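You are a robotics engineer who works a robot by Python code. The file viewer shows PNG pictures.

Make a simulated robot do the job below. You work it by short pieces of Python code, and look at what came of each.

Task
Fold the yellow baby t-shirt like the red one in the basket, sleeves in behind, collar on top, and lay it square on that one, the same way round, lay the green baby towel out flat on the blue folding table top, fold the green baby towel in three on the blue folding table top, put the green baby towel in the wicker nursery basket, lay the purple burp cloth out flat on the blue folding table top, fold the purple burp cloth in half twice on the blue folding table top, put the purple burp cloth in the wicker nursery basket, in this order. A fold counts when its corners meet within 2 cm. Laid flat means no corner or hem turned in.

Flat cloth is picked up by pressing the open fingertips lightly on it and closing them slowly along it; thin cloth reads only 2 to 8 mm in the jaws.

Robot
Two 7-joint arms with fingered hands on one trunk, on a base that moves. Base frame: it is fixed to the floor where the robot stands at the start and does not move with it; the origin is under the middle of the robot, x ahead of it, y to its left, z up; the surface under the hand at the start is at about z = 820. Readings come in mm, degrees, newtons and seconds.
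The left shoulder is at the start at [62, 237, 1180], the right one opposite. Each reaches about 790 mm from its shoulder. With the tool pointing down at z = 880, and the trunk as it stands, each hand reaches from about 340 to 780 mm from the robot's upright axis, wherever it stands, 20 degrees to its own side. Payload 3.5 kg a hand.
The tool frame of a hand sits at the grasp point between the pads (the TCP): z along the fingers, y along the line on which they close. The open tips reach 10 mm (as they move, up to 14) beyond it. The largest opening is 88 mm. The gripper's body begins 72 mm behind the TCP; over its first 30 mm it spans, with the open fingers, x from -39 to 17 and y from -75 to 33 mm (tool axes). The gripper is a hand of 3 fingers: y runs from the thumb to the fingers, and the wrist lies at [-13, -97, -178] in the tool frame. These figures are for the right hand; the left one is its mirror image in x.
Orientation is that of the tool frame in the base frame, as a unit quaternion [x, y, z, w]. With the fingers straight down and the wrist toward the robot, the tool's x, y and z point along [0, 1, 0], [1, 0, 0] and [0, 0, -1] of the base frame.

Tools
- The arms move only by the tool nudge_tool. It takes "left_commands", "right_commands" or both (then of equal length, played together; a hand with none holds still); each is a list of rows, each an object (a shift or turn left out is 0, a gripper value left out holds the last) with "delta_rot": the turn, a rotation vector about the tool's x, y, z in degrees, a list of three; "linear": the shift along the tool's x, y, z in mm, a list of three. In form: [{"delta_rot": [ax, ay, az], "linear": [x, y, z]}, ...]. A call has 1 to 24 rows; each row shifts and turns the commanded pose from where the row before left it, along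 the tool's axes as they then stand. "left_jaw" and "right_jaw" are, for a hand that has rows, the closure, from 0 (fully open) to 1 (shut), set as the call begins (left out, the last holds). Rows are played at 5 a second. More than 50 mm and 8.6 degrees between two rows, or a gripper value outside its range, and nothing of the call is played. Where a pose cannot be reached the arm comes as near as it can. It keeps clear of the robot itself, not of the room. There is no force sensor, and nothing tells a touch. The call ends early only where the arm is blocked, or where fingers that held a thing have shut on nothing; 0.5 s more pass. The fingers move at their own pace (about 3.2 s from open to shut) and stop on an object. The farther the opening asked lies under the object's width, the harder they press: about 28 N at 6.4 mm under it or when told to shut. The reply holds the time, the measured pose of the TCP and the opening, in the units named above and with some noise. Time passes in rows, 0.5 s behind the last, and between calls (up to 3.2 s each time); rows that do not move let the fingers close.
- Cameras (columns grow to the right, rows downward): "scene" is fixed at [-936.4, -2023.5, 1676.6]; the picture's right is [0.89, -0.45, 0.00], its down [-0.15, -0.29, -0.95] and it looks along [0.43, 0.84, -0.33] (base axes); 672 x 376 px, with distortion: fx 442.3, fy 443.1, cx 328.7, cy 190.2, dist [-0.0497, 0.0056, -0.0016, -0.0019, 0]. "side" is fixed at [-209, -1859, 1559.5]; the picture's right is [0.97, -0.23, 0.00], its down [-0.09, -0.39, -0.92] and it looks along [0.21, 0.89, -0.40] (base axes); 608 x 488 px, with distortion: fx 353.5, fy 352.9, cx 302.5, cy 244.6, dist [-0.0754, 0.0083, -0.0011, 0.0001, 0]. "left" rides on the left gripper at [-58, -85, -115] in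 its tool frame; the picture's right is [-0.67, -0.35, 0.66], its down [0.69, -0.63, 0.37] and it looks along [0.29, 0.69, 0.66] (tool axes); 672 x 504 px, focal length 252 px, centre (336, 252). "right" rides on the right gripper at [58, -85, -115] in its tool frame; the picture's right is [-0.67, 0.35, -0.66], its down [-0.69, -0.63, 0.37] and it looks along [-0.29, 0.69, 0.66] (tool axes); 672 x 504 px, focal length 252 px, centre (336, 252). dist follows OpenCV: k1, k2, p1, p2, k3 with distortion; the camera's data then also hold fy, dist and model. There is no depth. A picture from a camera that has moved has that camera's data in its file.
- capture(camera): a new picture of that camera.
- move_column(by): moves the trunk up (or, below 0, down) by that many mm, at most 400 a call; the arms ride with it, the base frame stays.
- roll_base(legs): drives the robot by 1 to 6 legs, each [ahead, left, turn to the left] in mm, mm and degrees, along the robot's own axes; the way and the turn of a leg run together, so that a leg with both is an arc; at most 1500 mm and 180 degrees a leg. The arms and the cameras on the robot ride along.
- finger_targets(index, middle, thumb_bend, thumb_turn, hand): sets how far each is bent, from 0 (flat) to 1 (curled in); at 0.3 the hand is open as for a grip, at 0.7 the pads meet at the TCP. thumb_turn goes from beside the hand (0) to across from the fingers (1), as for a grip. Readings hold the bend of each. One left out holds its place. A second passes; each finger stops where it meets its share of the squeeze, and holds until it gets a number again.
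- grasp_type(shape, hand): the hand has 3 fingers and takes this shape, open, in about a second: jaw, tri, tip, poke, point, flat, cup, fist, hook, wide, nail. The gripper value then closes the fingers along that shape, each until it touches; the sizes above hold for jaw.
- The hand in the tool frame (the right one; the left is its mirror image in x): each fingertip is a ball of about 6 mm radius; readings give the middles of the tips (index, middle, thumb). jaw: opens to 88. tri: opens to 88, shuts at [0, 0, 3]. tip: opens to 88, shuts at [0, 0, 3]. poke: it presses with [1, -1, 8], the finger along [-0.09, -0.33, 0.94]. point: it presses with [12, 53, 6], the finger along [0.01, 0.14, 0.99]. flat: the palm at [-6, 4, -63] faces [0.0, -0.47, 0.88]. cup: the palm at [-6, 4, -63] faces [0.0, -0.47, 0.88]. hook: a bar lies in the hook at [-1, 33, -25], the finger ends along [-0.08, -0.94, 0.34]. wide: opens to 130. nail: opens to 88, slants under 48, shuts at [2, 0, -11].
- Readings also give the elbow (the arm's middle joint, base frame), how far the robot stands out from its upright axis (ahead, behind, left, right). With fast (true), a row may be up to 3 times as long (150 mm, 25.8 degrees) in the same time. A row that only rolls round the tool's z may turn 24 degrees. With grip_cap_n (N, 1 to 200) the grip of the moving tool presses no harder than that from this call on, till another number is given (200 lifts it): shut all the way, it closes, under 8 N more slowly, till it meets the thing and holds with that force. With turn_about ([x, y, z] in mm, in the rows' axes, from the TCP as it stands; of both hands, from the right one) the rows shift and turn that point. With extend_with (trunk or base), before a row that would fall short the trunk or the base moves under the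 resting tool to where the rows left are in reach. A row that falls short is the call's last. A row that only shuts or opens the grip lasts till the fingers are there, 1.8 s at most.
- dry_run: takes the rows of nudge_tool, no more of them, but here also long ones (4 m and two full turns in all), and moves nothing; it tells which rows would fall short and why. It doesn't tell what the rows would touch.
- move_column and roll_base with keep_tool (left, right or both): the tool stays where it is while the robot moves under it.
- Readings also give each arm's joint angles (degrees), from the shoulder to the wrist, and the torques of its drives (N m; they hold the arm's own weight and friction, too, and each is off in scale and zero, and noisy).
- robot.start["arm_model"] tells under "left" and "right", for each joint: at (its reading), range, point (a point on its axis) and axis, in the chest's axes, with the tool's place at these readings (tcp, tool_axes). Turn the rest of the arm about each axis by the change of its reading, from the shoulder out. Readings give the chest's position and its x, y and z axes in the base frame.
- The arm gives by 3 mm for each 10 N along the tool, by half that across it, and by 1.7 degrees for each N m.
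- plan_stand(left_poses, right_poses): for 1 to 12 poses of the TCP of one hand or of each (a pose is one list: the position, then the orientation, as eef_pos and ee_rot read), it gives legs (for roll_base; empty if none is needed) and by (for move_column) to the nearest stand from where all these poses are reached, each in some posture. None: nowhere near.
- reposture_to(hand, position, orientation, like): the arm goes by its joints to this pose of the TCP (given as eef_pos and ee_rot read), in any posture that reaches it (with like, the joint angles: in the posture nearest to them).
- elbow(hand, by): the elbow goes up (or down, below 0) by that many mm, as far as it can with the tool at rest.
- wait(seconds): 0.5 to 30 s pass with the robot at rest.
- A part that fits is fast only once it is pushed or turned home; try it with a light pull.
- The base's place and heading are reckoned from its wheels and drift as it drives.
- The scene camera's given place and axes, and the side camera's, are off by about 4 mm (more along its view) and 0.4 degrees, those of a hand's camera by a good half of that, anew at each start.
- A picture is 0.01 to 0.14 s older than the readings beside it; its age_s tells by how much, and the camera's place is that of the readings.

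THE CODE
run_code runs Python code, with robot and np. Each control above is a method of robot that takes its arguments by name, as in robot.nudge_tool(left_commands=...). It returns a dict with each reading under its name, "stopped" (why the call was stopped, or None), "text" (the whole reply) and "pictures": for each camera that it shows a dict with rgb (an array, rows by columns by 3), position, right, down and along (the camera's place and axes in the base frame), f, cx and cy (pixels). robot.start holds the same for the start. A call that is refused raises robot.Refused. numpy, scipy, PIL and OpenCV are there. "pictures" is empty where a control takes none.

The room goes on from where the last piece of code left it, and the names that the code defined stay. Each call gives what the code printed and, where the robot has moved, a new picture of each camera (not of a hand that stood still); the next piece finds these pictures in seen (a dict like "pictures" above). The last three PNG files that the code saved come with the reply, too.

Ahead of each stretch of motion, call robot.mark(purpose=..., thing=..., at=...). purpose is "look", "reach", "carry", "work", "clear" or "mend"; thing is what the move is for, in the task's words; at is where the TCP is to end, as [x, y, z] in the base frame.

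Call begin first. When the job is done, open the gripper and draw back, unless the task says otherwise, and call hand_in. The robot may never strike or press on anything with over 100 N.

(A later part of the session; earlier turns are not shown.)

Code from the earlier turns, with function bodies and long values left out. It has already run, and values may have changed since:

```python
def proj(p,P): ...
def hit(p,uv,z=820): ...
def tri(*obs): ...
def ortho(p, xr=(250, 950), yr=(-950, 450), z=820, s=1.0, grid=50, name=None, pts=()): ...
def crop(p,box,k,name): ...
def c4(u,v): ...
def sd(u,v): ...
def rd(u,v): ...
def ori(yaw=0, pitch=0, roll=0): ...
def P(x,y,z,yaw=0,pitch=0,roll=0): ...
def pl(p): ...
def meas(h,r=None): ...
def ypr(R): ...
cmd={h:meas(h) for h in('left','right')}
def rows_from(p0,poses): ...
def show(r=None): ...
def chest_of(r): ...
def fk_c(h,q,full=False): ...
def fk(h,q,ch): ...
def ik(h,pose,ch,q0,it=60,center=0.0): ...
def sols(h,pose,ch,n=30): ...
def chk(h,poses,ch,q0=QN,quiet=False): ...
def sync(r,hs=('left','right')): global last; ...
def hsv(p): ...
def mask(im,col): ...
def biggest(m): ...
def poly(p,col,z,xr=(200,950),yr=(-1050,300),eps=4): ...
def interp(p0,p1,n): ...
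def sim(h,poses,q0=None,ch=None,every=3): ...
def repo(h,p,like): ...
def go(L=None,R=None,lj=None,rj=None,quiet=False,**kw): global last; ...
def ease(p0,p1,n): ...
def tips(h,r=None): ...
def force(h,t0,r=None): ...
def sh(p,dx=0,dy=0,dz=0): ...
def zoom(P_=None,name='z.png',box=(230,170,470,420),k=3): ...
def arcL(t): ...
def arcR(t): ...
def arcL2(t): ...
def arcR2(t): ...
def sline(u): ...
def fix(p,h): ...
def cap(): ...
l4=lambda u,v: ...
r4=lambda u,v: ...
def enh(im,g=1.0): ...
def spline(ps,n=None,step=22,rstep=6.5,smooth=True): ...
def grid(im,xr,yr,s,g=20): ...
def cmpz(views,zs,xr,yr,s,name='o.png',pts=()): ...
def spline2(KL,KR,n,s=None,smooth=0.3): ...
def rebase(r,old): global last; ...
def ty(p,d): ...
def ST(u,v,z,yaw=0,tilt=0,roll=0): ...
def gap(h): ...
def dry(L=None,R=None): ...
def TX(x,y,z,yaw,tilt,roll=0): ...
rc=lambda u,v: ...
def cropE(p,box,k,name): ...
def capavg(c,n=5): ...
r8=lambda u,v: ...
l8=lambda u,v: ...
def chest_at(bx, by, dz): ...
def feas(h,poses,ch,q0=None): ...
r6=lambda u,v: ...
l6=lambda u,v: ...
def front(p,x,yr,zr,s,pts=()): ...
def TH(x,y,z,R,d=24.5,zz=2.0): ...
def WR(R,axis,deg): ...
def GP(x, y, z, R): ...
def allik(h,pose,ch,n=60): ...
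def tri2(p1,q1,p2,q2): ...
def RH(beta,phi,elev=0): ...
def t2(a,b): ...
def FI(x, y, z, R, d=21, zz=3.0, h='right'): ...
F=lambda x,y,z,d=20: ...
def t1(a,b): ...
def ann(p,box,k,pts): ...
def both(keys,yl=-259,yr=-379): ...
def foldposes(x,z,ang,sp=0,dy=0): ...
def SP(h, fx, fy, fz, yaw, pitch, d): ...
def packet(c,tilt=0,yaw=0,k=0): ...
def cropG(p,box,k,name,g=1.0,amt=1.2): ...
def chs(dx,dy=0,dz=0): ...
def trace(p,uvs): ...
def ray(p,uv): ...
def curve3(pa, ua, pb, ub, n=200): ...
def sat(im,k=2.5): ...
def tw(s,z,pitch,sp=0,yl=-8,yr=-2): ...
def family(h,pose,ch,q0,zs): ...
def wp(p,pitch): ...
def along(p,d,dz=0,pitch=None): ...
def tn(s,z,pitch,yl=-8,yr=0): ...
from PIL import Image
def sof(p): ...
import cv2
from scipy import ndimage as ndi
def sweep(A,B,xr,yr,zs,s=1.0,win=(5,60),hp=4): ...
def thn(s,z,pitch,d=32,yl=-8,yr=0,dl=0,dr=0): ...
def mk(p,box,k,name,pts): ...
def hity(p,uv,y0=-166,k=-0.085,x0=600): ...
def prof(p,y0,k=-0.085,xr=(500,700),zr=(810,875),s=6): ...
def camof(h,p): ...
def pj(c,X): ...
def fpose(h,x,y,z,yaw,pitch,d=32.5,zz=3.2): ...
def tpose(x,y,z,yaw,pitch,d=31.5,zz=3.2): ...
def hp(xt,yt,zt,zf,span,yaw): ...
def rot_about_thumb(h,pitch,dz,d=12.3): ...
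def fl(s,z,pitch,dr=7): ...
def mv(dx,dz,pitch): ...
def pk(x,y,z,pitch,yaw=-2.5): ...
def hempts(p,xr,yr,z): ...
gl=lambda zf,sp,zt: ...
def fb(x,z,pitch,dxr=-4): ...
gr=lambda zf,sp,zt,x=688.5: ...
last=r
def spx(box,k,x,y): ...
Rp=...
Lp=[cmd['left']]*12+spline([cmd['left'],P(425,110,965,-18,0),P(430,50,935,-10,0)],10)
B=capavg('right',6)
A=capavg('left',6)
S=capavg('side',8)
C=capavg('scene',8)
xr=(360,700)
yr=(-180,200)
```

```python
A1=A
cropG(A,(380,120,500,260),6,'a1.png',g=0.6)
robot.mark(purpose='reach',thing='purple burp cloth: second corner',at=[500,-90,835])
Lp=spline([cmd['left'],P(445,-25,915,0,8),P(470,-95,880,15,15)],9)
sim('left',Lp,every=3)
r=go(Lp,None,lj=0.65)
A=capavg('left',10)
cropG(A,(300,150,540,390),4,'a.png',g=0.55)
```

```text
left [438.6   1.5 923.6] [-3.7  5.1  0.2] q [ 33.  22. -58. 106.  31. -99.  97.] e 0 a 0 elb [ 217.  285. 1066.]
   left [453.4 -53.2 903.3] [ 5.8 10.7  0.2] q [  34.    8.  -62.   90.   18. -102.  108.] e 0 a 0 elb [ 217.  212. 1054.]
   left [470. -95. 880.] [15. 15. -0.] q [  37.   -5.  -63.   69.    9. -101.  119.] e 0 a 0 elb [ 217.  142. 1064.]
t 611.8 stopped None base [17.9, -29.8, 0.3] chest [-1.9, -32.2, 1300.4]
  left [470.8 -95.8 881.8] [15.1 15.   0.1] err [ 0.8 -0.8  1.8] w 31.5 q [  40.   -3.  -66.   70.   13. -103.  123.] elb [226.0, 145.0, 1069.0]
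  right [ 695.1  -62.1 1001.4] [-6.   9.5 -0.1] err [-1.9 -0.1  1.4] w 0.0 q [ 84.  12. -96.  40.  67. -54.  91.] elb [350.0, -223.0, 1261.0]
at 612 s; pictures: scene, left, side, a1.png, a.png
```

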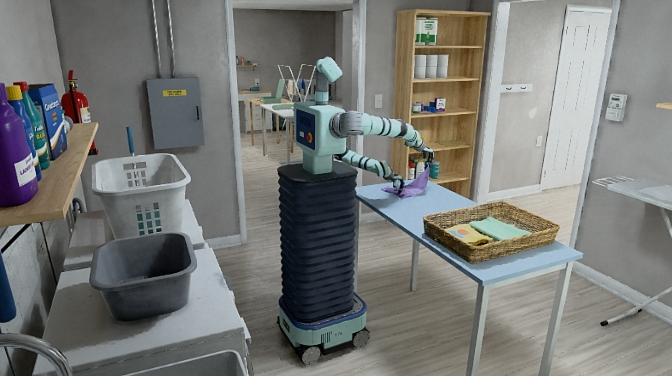

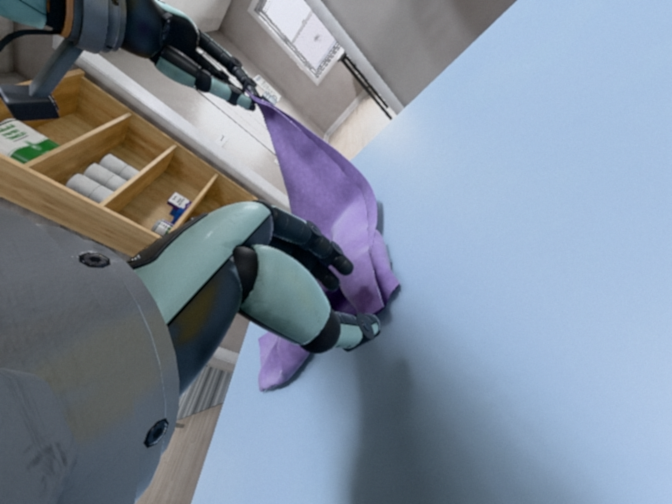

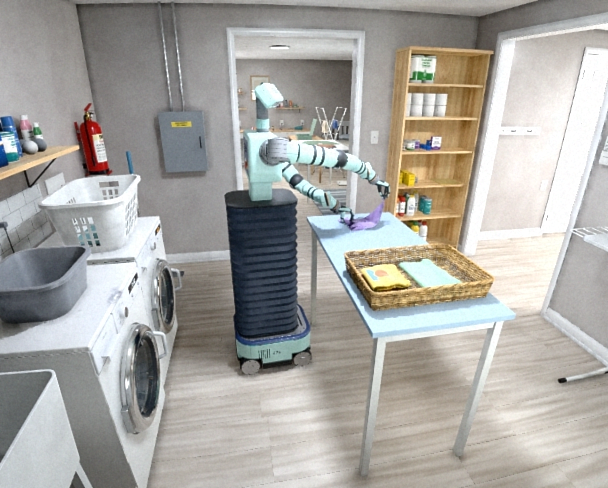

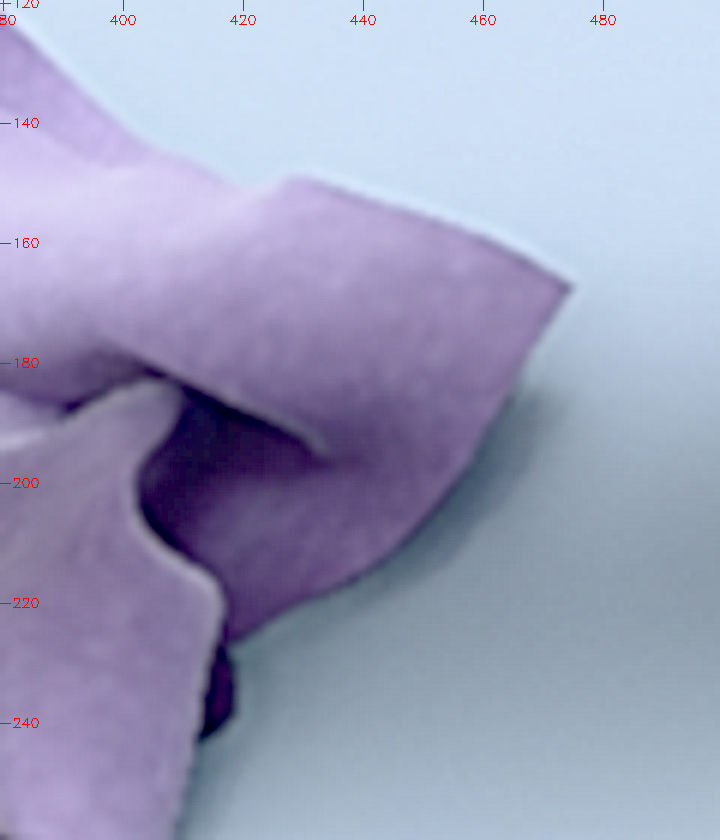

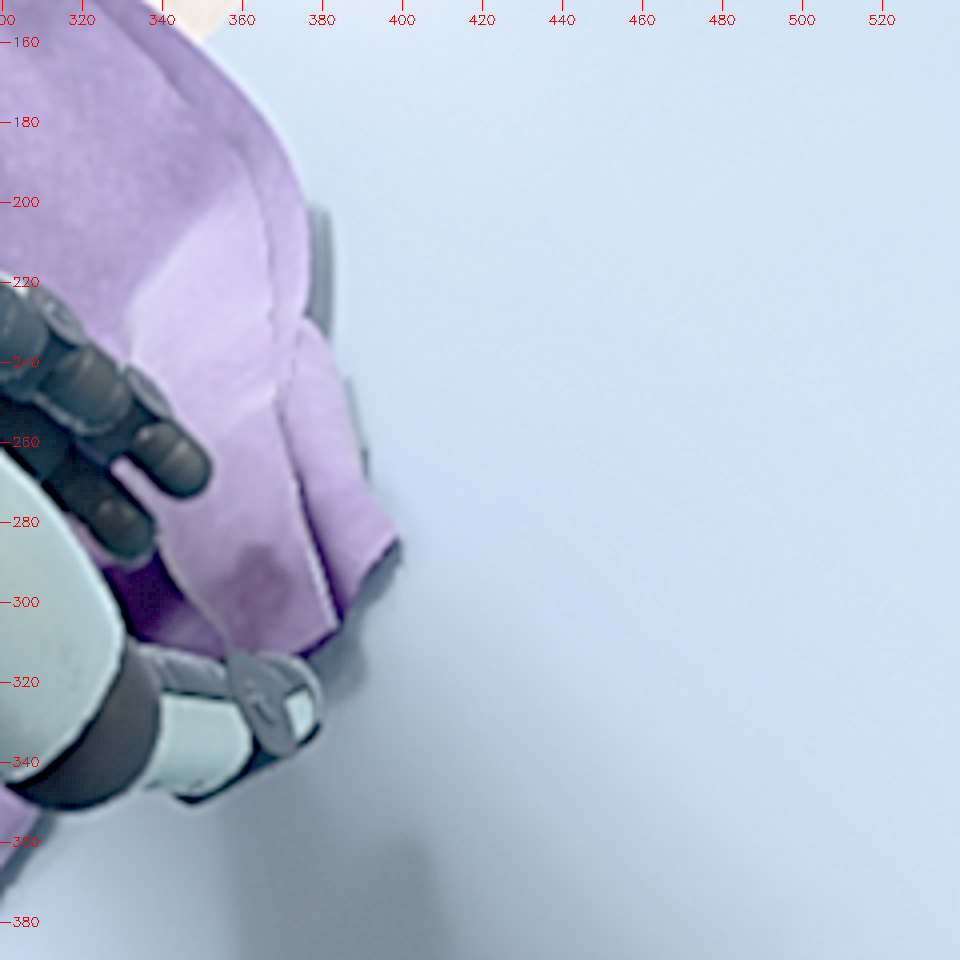

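```python
print('outer',tri((A1,(475,167)),(A,(399,284))))
print('inner?',tri((A1,(475,167)),(A,(384,306))))
# epipolar line of the inner corner in the first view
im=np.array(Image.fromarray(np.clip(255*(A1['rgb']/255.)**0.6,0,255).astype(np.uint8)).crop((400,130,500,230)).resize((1000,1000),Image.BICUBIC))
g=np.array(Image.fromarray(np.clip(A1['rgb'],0,255).astype(np.uint8)).crop((400,130,500,230)).resize((1000,1000),Image.BICUBIC)).astype(float)[...,1]
hp_=ndi.gaussian_filter(g,6)-ndi.gaussian_filter(g,30)
im2=np.clip(128+hp_*22,0,255).astype(np.uint8); im2=np.stack([im2]*3,-1)
for z in range(822,856,4):
    X=hit(A,(384,306),z); u,v=np.array(proj(A1,X)).ravel()[:2]
    for m in (im,im2): cv2.circle(m,(int((u+.5-400)*10),int((v+.5-130)*10)),3,(255,0,0),-1)
    print(z,X,round(u,1),round(v,1))
Image.fromarray(np.hstack([im,im2])).resize((1400,700)).save('e.png')
```

```text
outer (array([ 504.7, -100.3,  827.4]), [4.9, 4.9])
inner? (array([487.8, -91.1, 841.5]), [0.7, 0.7])
822 [503.4 -78.2 822. ] 459.3 185.1
826 [500.  -80.9 826. ] 462.5 181.8
830 [496.7 -83.6 830. ] 465.9 178.4
834 [493.3 -86.3 834. ] 469.4 174.7
838 [489.9 -89.  838. ] 473.1 171.0
842 [486.5 -91.7 842. ] 477.0 167.0
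846 [483.1 -94.4 846. ] 481.1 162.8
850 [479.8 -97.1 850. ] 485.4 158.4
854 [476.4 -99.8 854. ] 489.9 153.8
at 612 s; pictures: e.png
```

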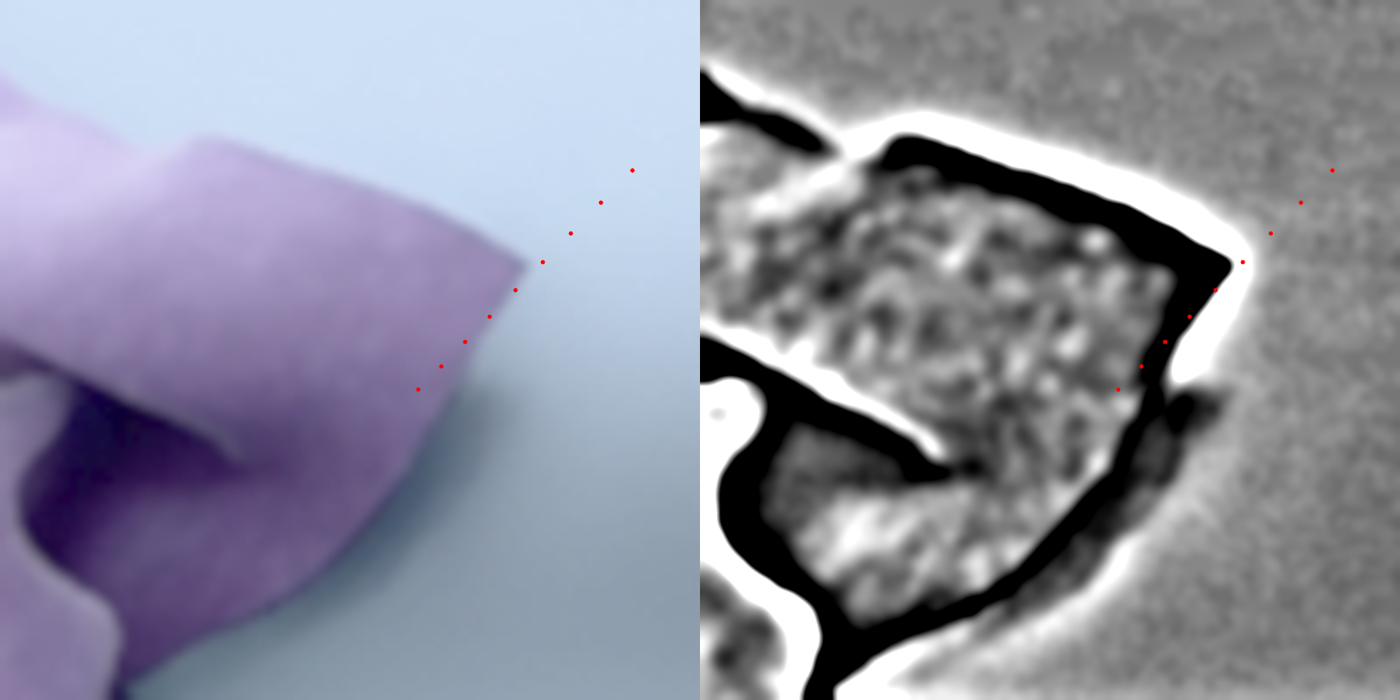

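```python
print([hit(A,uv,z) for uv,z in [((399,284),825),((385,303),826),((385,303),832)]])
c2=np.array([488.,-91.]);yw2=38;dg=np.array([np.cos(np.radians(yw2)),np.sin(np.radians(yw2))])
def cp(al,zt,pitch,span): 
    t=c2+dg*al+np.array([-dg[1],dg[0]])*1.0
    return tpose(t[0],t[1],zt,yw2,pitch,span/2,2.2)
pre=cp(-17,829,32,36)
La=spline([cmd['left'],sh(cp(-26,848,26,36),dz=0),pre],7)
Lb=[cp(-13,829,32,34),cp(-7,830,32,29),cp(-1,832.5,32,24),cp(4,835,32,19),cp(8,837.5,32,14),cp(10,839,32,11),cp(10,839,32,11)]
sim('left',La+Lb,every=2)
for p in (pre,Lb[-1]): print('cam',p[0]+p[1].apply([-58,-85,-115]),'wrist',p[0]+p[1].apply([13,-97,-178]),'body',p[0]+p[1].apply([0,-75,-72]),'fing',p[0]+p[1].apply([0,18,3]))
```

```text
[array([513.7, -98. , 825. ]), array([502.3, -82.3, 826. ]), array([497.1, -86.3, 832. ])]
   left [471.1 -96.3 877.3] [22.2 18.5  0.5] q [  40.   -9.  -65.   61.    9. -107.  130.] e 0 a 0 elb [ 218.  116. 1072.]
   left [475.  -96.8 867.7] [31.4 22.9  0.5] q [  42.  -18.  -63.   43.    5. -108.  140.] e 0 a 0 elb [ 210.   71. 1090.]
   left [480.8 -95.8 852.5] [38.  28.3 -0. ] q [  52.  -21.  -83.   29.   29. -110.  157.] e 16 a 1 elb [ 223.   48. 1117.]
   left [485.1 -92.  840.4] [38. 32.  0.] q [  50.  -21.  -85.   27.   24. -108.  158.] e 24 a 3 elb [ 217.   50. 1110.]
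   left [487.6 -90.1 839.9] [38. 32.  0.] q [  50.  -21.  -85.   27.   24. -107.  157.] e 23 a 3 elb [ 217.   50. 1111.]
   left [490.6 -87.7 839.5] [38. 32.  0.] q [  51.  -21.  -85.   26.   24. -106.  157.] e 23 a 3 elb [ 218.   50. 1112.]
   left [493.7 -85.3 840.7] [38. 32.  0.] q [  51.  -21.  -85.   25.   24. -105.  157.] e 21 a 3 elb [ 219.   49. 1113.]
   left [496.  -83.5 841.9] [38. 32.  0.] q [  51.  -21.  -85.   25.   24. -105.  156.] e 20 a 3 elb [ 219.   49. 1114.]
   left [497.4 -82.3 843.1] [38. 32.  0.] q [  52.  -21.  -85.   25.   24. -105.  156.] e 20 a 3 elb [ 220.   49. 1114.]
   left [498.  -81.9 843.8] [38. 32.  0.] q [  52.  -21.  -85.   25.   24. -105.  156.] e 19 a 3 elb [ 220.   49. 1115.]
   left [498.  -81.9 843.8] [38. 32.  0.] q [  52.  -21.  -85.   25.   24. -105.  156.] e 19 a 3 elb [ 220.   49. 1115.]
cam [ 416.  -219.6  892.9] wrist [ 337.9 -190.5  940. ] body [ 404.9 -154.6  861.7] fing [498.4 -81.6 847.4]
cam [ 428.9 -209.5  896.3] wrist [ 350.9 -180.4  943.3] body [ 417.8 -144.5  865.1] fing [511.3 -71.5 850.8]
at 612 s; pictures: none, as the robot has not moved
```

```python
yw2=8;dg=np.array([np.cos(np.radians(yw2)),np.sin(np.radians(yw2))])
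def cp(al,zt,pitch,span): 
    t=np.array([488.5,-83.5])+dg*al
    return tpose(t[0],t[1],zt,yw2,pitch,span/2,2.2)
pre=cp(-16,827.8,31,37)
La=spline([cmd['left'],cp(-24,846,25,38),pre],7)
Lb=[cp(-12,827.8,31,34),cp(-6,828.5,32,29),cp(-1,831.5,32,24),cp(3,834.5,32,19),cp(6,837.5,32,14),cp(8,839.5,32,11),cp(8,840,32,11)]
sim('left',La+Lb,every=2)
dry(La+Lb,None)
for p in (pre,Lb[-1]): print('cam',p[0]+p[1].apply([-58,-85,-115]),'wrist',p[0]+p[1].apply([13,-97,-178]),'body',p[0]+p[1].apply([0,-75,-72]),'fing',p[0]+p[1].apply([0,18,3]))
```

```text
left [473.9 -89.4 872.2] [12.3 18.9 -0.2] q [ 40.  -1. -70.  70.  10. -99. 124.] e 0 a 0 elb [ 229.  156. 1069.]
   left [479.3 -85.1 859.8] [ 9.  23.7 -0.1] q [ 41.   1. -75.  68.   4. -94. 127.] e 0 a 0 elb [ 231.  163. 1069.]
   left [484.9 -83.8 845.6] [ 8.  28.9  0. ] q [ 41.  -1. -79.  61.  -2. -91. 132.] e 0 a 0 elb [ 228.  155. 1068.]
   left [489.9 -83.3 838.4] [ 8. 31.  0.] q [ 41.  -3. -81.  57.  -4. -89. 135.] e 0 a 0 elb [ 227.  146. 1069.]
   left [496.4 -82.4 839.7] [ 8. 32. -0.] q [ 42.  -3. -81.  55.  -5. -88. 135.] e 0 a 0 elb [ 229.  144. 1071.]
   left [499.2 -82.  843.1] [ 8. 32. -0.] q [ 42.  -3. -81.  56.  -5. -89. 135.] e 0 a 0 elb [ 230.  145. 1072.]
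   left [499.9 -81.9 844.8] [ 8. 32. -0.] q [ 42.  -2. -81.  56.  -5. -89. 135.] e 0 a 0 elb [ 231.  146. 1073.]
every row is in reach
left fingertips at the last pose, as now bent (base frame): [[521.0, -84.0, 855.0], [519.0, -71.0, 855.0], [483.0, -85.0, 833.0]]
cam [ 364.5 -159.5  894. ] wrist [312.3 -95.1 941.8] body [386.9 -97.8 862.3] fing [504.  -81.3 845.9]
cam [ 376.2 -157.8  897.3] wrist [323.2 -93.6 944.3] body [399.1 -96.1 866.1] fing [516.6 -79.6 851.8]
at 612 s; pictures: scene, side
```

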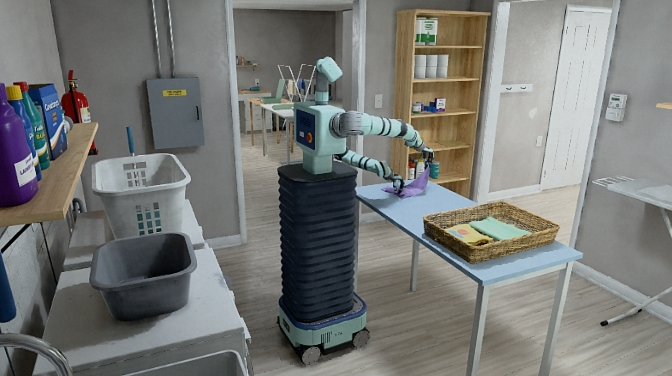

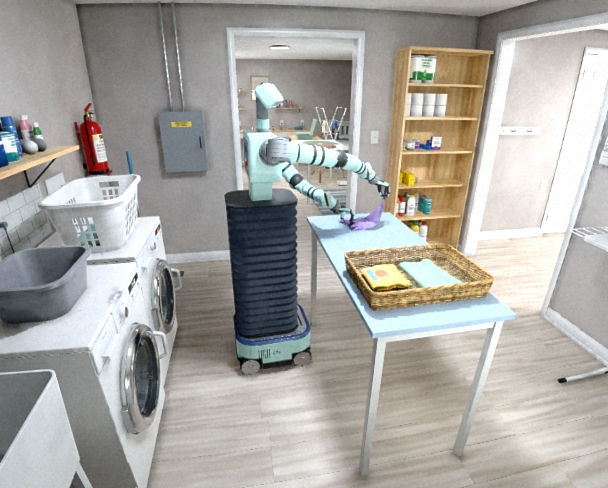

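```python
r=go(La,None,lj=0.72)
print(gap('left'),tips('left'))
A2=capavg('left',8)
cropG(A2,(290,220,450,380),5,'a.png',g=0.55)
```

```text
t 613.6 stopped None base [17.9, -29.8, 0.3] chest [-1.9, -32.4, 1300.3]
  left [488.2 -84.4 840.3] [ 8.5 30.9 -0.3] err [ 1.  -0.7  1.1] w 25.0 q [ 42.  -2. -83.  59.  -2. -92. 136.] elb [230.0, 148.0, 1072.0]
  right [ 695.1  -62.2 1001.6] [-6.   9.5 -0.1] err [-1.9 -0.2  1.6] w 0.0 q [ 84.  12. -96.  40.  67. -54.  91.] elb [350.0, -223.0, 1261.0]
37.0 [[505.  -86.3 846.9]
 [504.4 -72.9 845.4]
 [472.6 -86.1 828.8]]
at 614 s; pictures: scene, left, side, a.png
```

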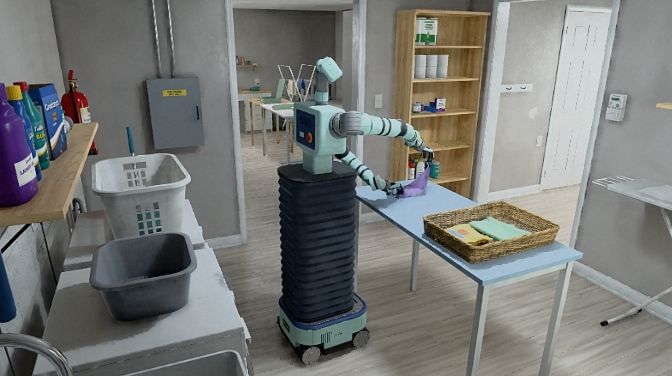

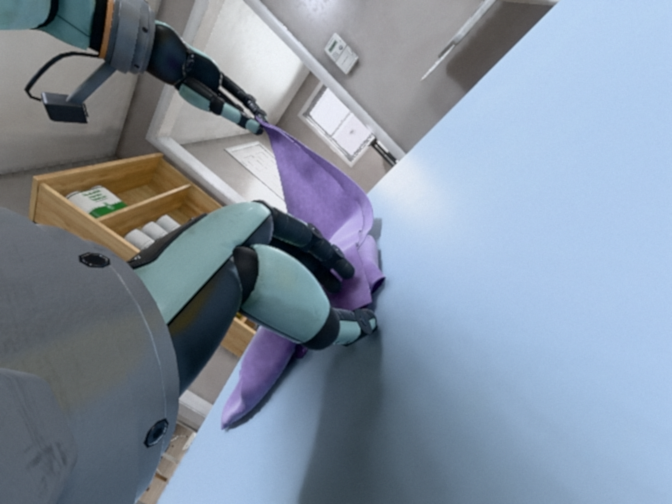

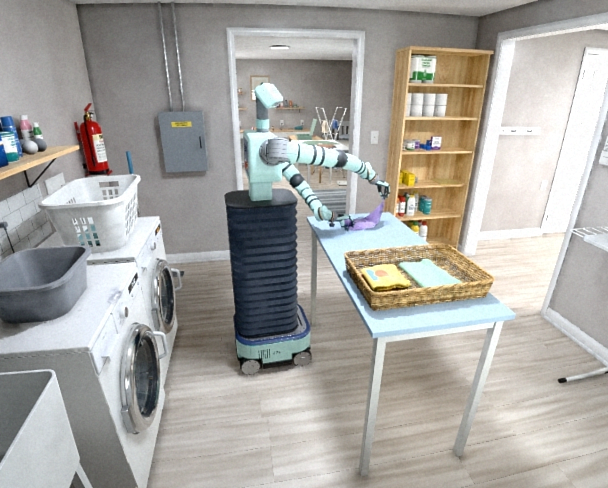

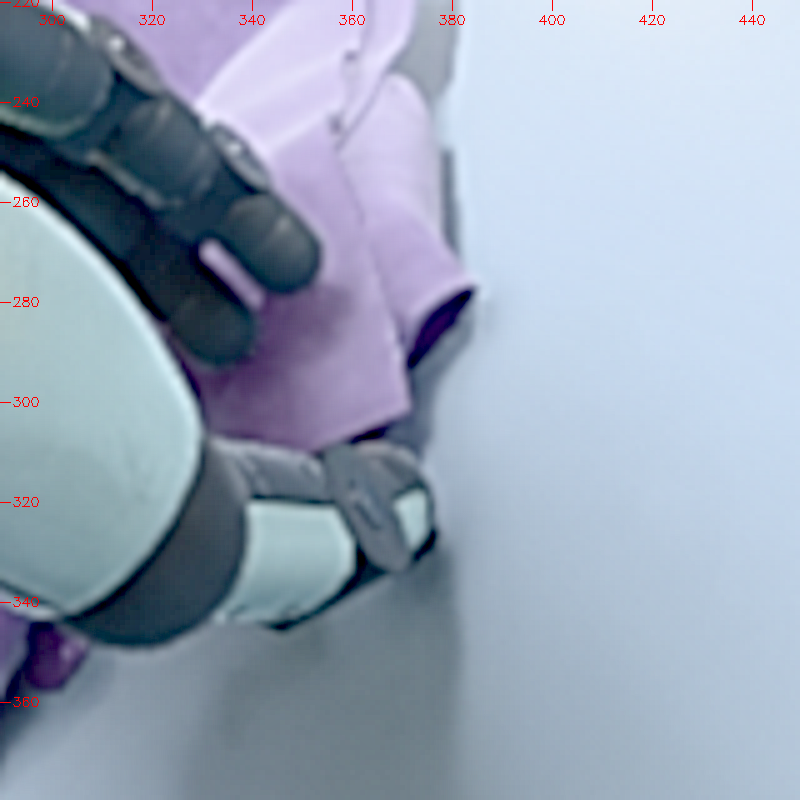

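```python
print(tri((A1,(475,167)),(A,(384,306)),(A2,(371.3,302))),tri((A1,(475,167)),(A2,(371.3,302))),tri((A,(384,306)),(A2,(371.3,302))))
for uv in [(352,309),(360,260)]: print([hit(A2,uv,z) for z in (828,832,836)])
# edge E: sample in A2, project into A1
for z in (826,829,832,835,838):
    X=hit(A2,(352,309),z);print(z,X,np.array(proj(A1,X)).ravel()[:2])
```

```text
(array([490. , -91. , 834.6]), [3.9, 3.7, 5.5]) (array([491. , -92.7, 832. ]), [4.2, 4.2]) (array([504.3, -79.9, 821. ]), [2.1, 2.1])
[array([498.9, -71.4, 828. ]), array([491.1, -76.5, 832. ]), array([483.2, -81.7, 836. ])]
[array([564.4, -74.2, 828. ]), array([552.7, -79.2, 832. ]), array([541. , -84.2, 836. ])]
826 [502.9 -68.8 826. ] [452.2 190.8]
829 [497.  -72.7 829. ] [458.5 187.9]
832 [491.1 -76.5 832. ] [465.1 184.9]
835 [485.2 -80.4 835. ] [472.1 181.8]
838 [479.3 -84.2 838. ] [479.5 178.4]
at 614 s; pictures: none, as the robot has not moved
```

```python
print('fold tip',tri((A,(399,284)),(A2,(385,277))),tri((A1,(475,167)),(A2,(385,277))))
A3=capavg('left',8);S=capavg('side',12);C=capavg('scene',12)
ims=[]
cols=[(255,0,0),(0,160,0),(0,0,255),(255,160,0),(0,0,0)]
cands=[hit(A2,(371.3,302),z) for z in (822,827,832,837,842)]
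print(cands)
for p,box in((A1,(420,130,500,230)),(A,(340,240,420,340)),(A3,(330,240,410,340))):
    im=np.array(Image.fromarray(np.clip(255*(p['rgb']/255.)**0.6,0,255).astype(np.uint8)).crop(box).resize((480,600),Image.BICUBIC))
    for X,c in zip(cands,cols):
        u,v=np.array(proj(p,X)).ravel()[:2]; cv2.circle(im,(int((u+.5-box[0])*6),int((v+.5-box[1])*6)),3,c,-1)
    ims.append(im)
Image.fromarray(np.hstack(ims)).save('e.png')
mk(C,(380,180,430,210),22,'c.png',list(zip(cands,cols)))
```

```text
fold tip (array([514.6, -97.8, 824. ]), [0.3, 0.3]) (array([ 502.1, -100.9,  827.2]), [3.1, 3.1])
[array([501.8, -83.4, 822. ]), array([492.6, -88.5, 827. ]), array([483.3, -93.6, 832. ]), array([474.1, -98.7, 837. ]), array([ 464.9, -103.8,  842. ])]
at 614 s; pictures: e.png, c.png
```

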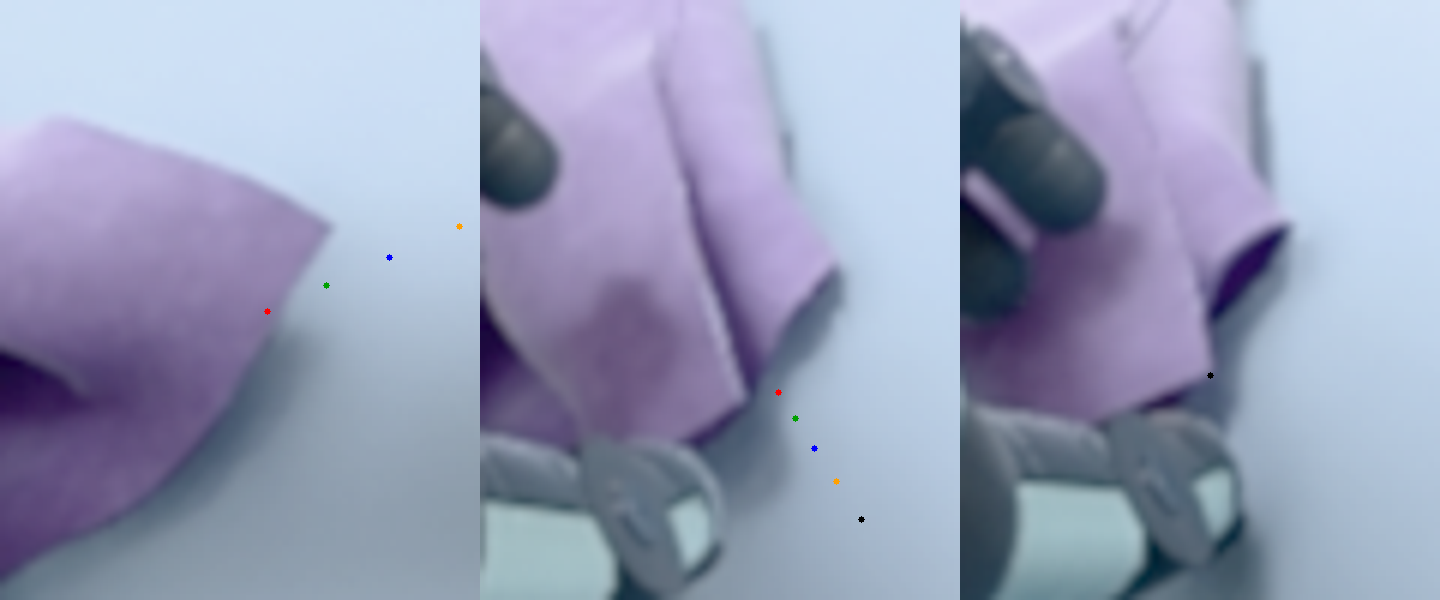

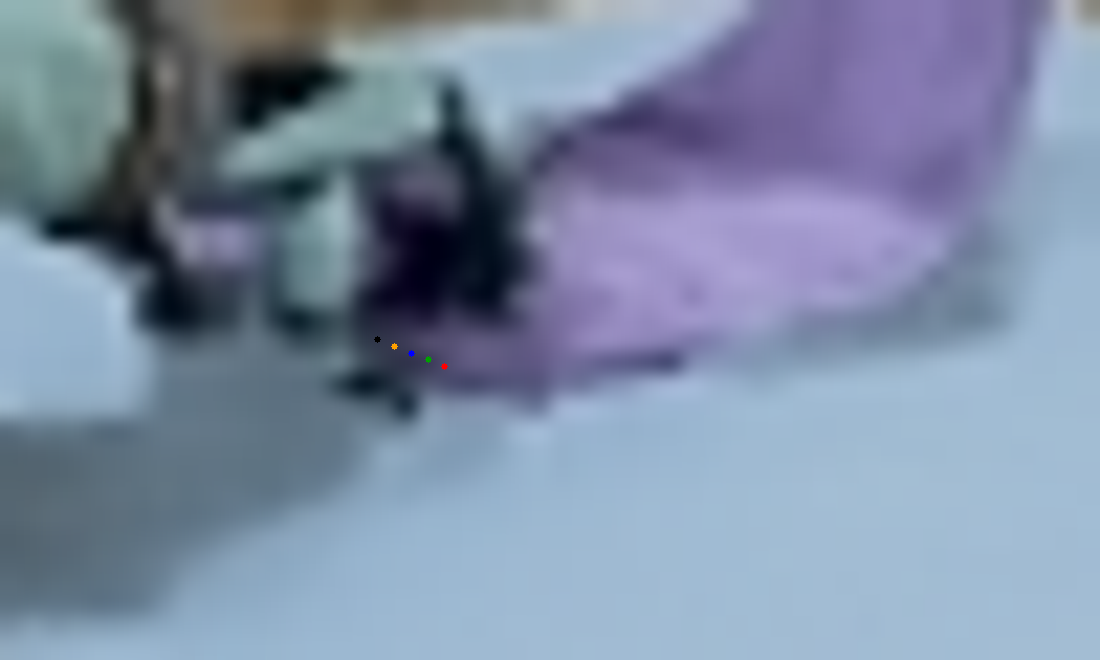

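```python
La=[cp(-16,827,34,37),cp(-16,826.5,37,37),cp(-15,826.3,40,37),cp(-10,826.3,40,37),cp(-5,826.3,40,37)]
sim('left',La,every=5)
r=go(La,None,quiet=True)
print(tips('left'))
A2=capavg('left',6);cropG(A2,(290,220,450,380),4,'a0.png',g=0.55)
Lb=[cp(-1,827,40,34),cp(2,829,39,29),cp(4,832,37,24),cp(6,835,35,19),cp(7,837.5,33,14),cp(8,839.5,32,11),cp(8,840,32,10),cp(8,840,32,10)]
r=go(Lb,None,lj=1,quiet=True,grip_cap_n=12)
print(gap('left'),tips('left'))
robot.mark(purpose='work',thing='purple burp cloth: spread it by two corners',at=[600,130,1200])
r=go(interp(cmd['left'],wp(sh(cmd['left'],dx=-5,dy=5,dz=55),18),5),None)
print(gap('left'))
A=capavg('left',6);cropG(A,(270,190,470,390),4,'a.png',g=0.55)
C=capavg('scene',8);mk(C,(370,160,460,215),12,'c.png',[])
```

```text
left [496.2 -82.4 839.9] [ 8. 40.  0.] q [ 42.  -6. -87.  48. -10. -92. 145.] e 0 a 0 elb [ 222.  129. 1071.]
[[512.8 -85.4 850.5]
 [512.4 -71.9 849.4]
 [484.2 -84.9 828.2]]
6.7 [[502.9 -89.9 843.6]
 [500.4 -72.3 842.1]
 [497.  -85.4 838.6]]
t 618.5 stopped None base [17.9, -29.8, 0.3] chest [-1.7, -32.2, 1300.2]
  left [495.1 -77.7 901.3] [ 8.1 18.  -0.2] err [ 0.6 -0.7  1.8] w 0.0 q [ 45.   6. -71.  78.  18. -98. 121.] elb [256.0, 184.0, 1088.0]
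  right [ 695.2  -62.1 1001.5] [-6.   9.5 -0.1] err [-1.8 -0.1  1.5] w 0.0 q [ 84.  12. -96.  40.  67. -54.  91.] elb [350.0, -223.0, 1261.0]
4.7
at 619 s; pictures: scene, left, side, a0.png, a.png, c.png
```

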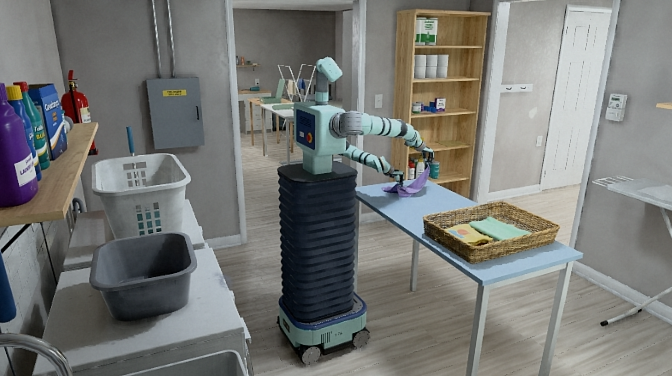

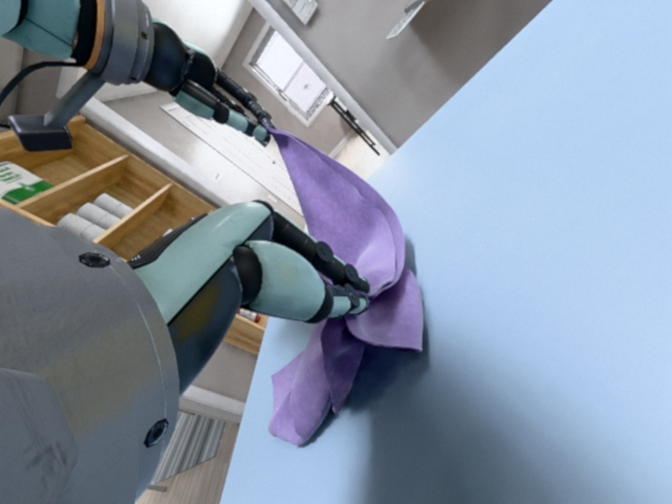

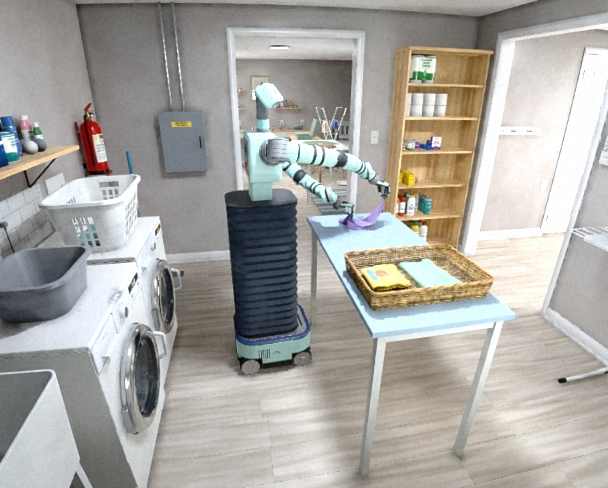

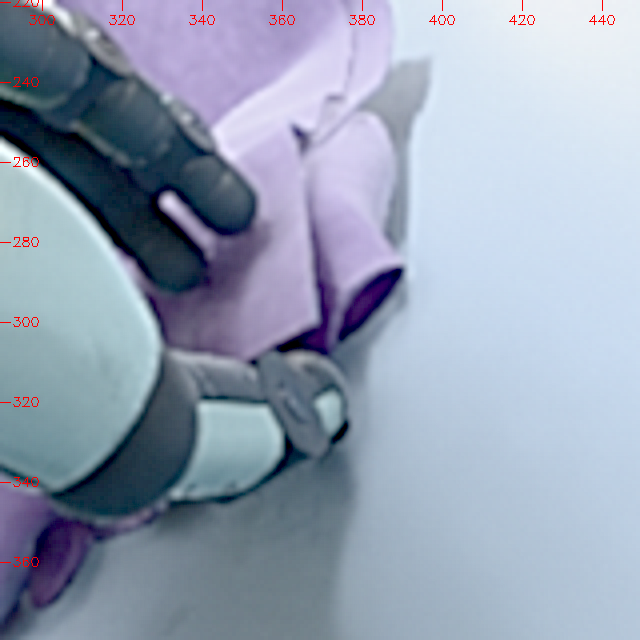

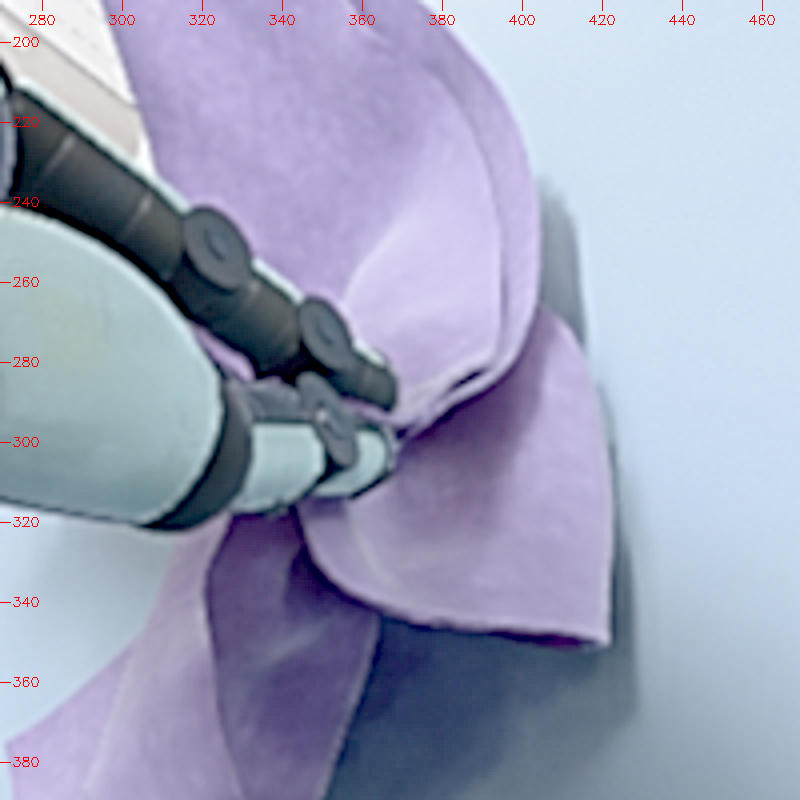

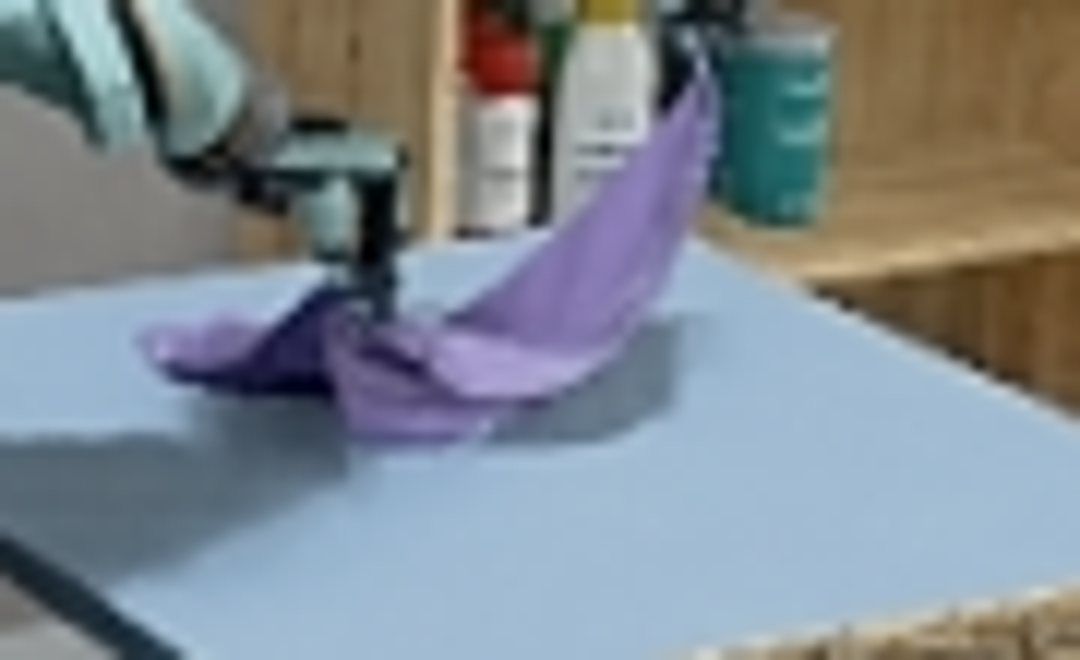

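```python
Lp=spline([cmd['left'],P(490,-50,960,4,12),P(495,10,1020,0,8)],9)
Rp=spline([cmd['right'],P(680,-85,1030,-4,8),P(655,-120,1060,-2,6)],9)
r=go(Lp,Rp)
print(gap('left'),gap('right'))
C=capavg('scene',8);S=capavg('side',8)
mk(C,(365,125,465,215),8,'c.png',[]);mk(S,(320,155,420,245),8,'s.png',[])
Image.fromarray(np.hstack([np.array(Image.open('c.png')),np.array(Image.open('s.png'))])).save('cs.png')
A=capavg('left',4);cropG(A,(250,170,490,410),3,'a.png',g=0.55)
```

```text
t 620.7 stopped None base [17.9, -29.8, 0.3] chest [-1.8, -32.0, 1299.8]
  left [ 495.1    9.1 1021.7] [ 0.3  8.  -0.1] err [ 0.1 -0.9  1.7] w 0.0 q [  45.   24.  -52.  108.   46. -112.  103.] elb [271.0, 281.0, 1115.0]
  right [ 652.7 -120.1 1062. ] [-2.   5.9  0.2] err [-2.3 -0.1  2. ] w 0.0 q [ 89.  35. -96.  73.  71. -60.  96.] elb [352.0, -330.0, 1327.0]
4.1 5.8
at 621 s; pictures: scene, right, left, side, s.png, cs.png, a.png
```

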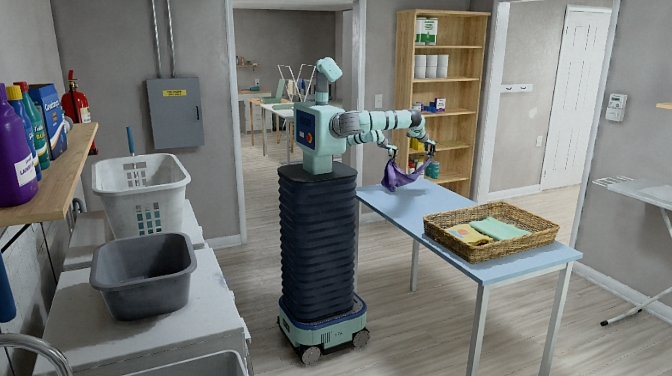

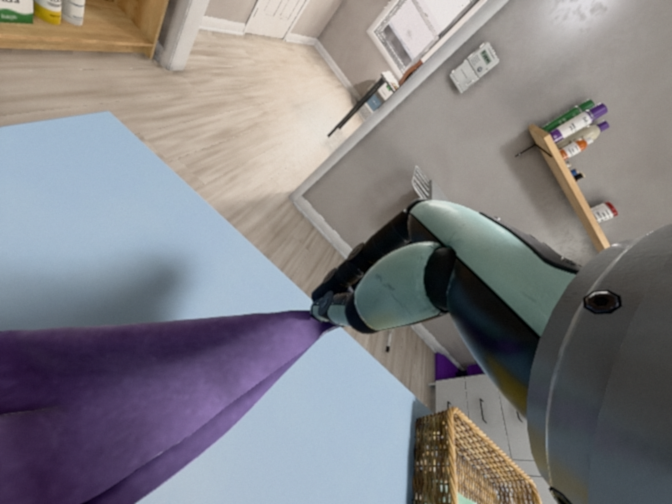

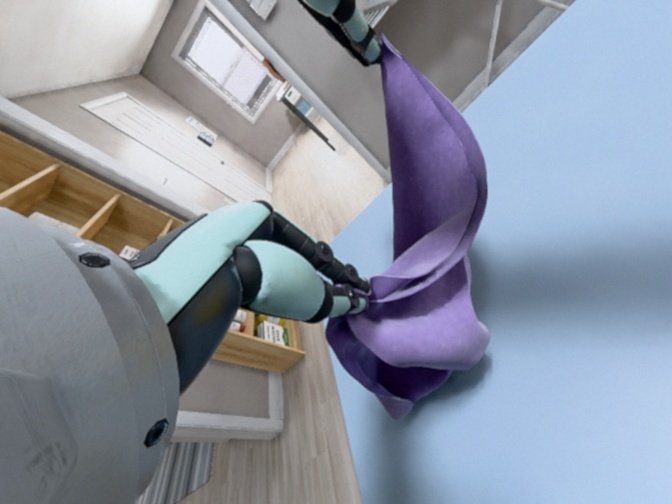

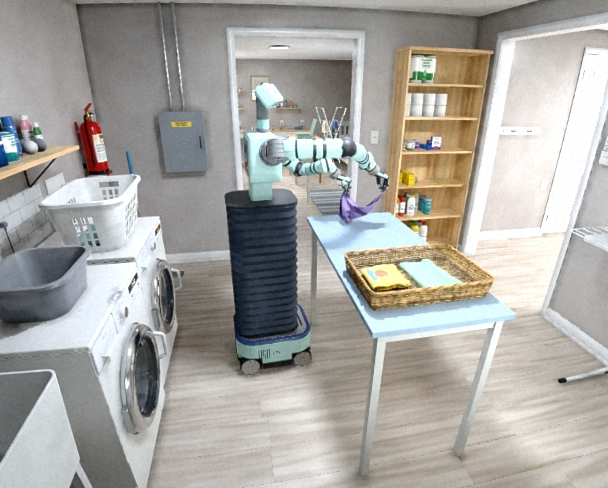

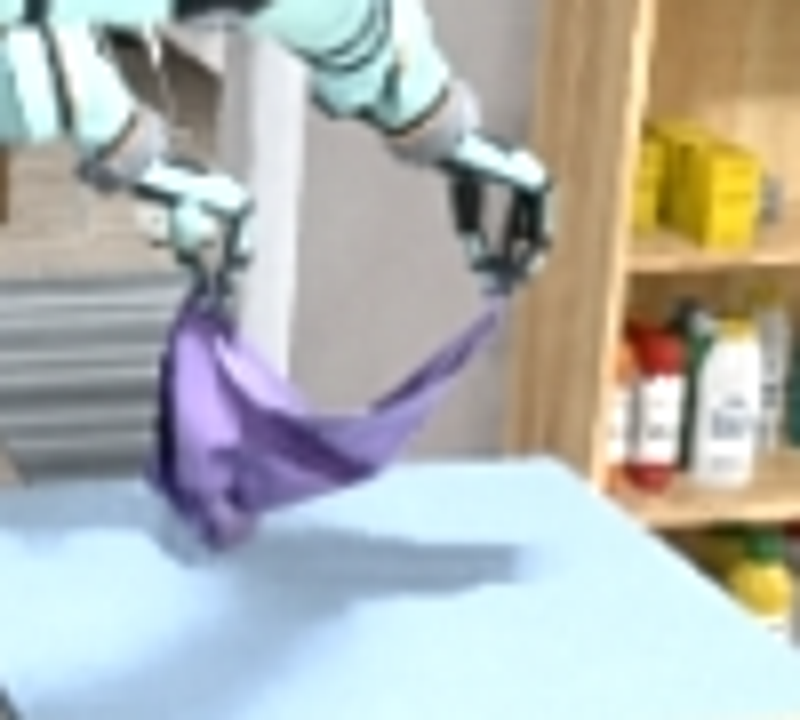

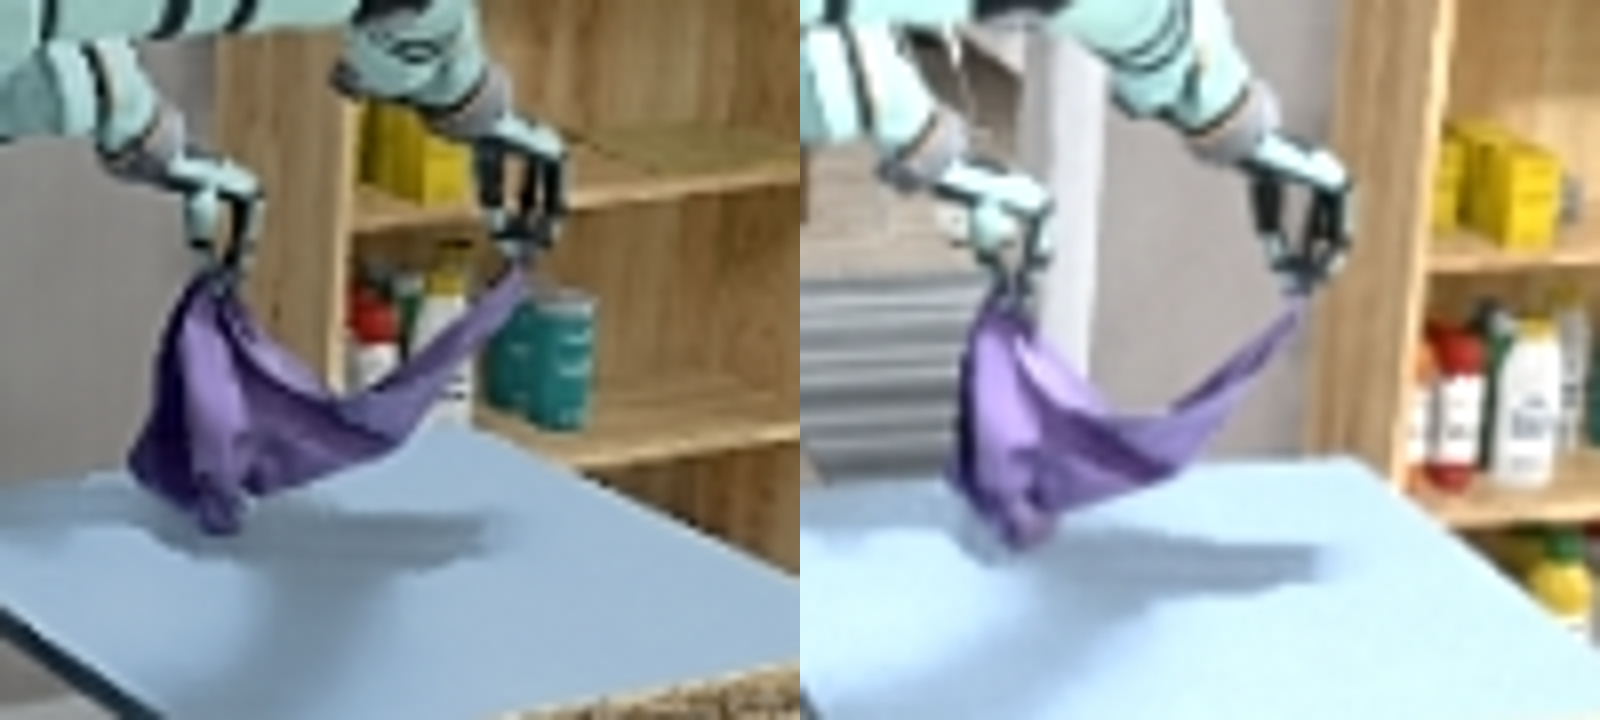

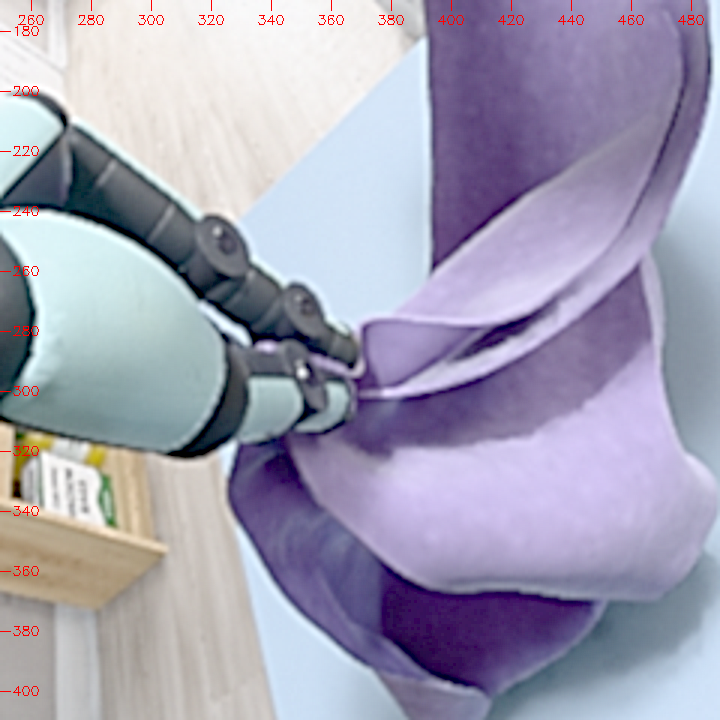

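```python
A=capavg('left',16);cropG(A,(315,255,405,335),11,'a.png',g=0.5)
B=capavg('right',16);cropG(B,(280,275,360,345),11,'b.png',g=0.5)
print(last['left_fingertips'],last['left_bend'],last['right_fingertips'],last['right_bend'])
Image.fromarray(np.clip(255*(A['rgb']/255.)**0.6,0,255).astype(np.uint8)).crop((300,0,520,440)).resize((550,1100),Image.BICUBIC).save('a2.png')
```

```text
[[-7.3, 0.1, 2.5], [10.5, -0.7, 3.8], [-0.2, -4.4, 3.6]] [0.7, 0.71, 0.7, 1.0] [[2.6, -0.1, 2.0], [-9.0, -0.7, 4.1], [-1.6, -6.2, 3.1]] [0.72, 0.71, 0.7, 1.0]
at 621 s; pictures: a.png, b.png, a2.png
```

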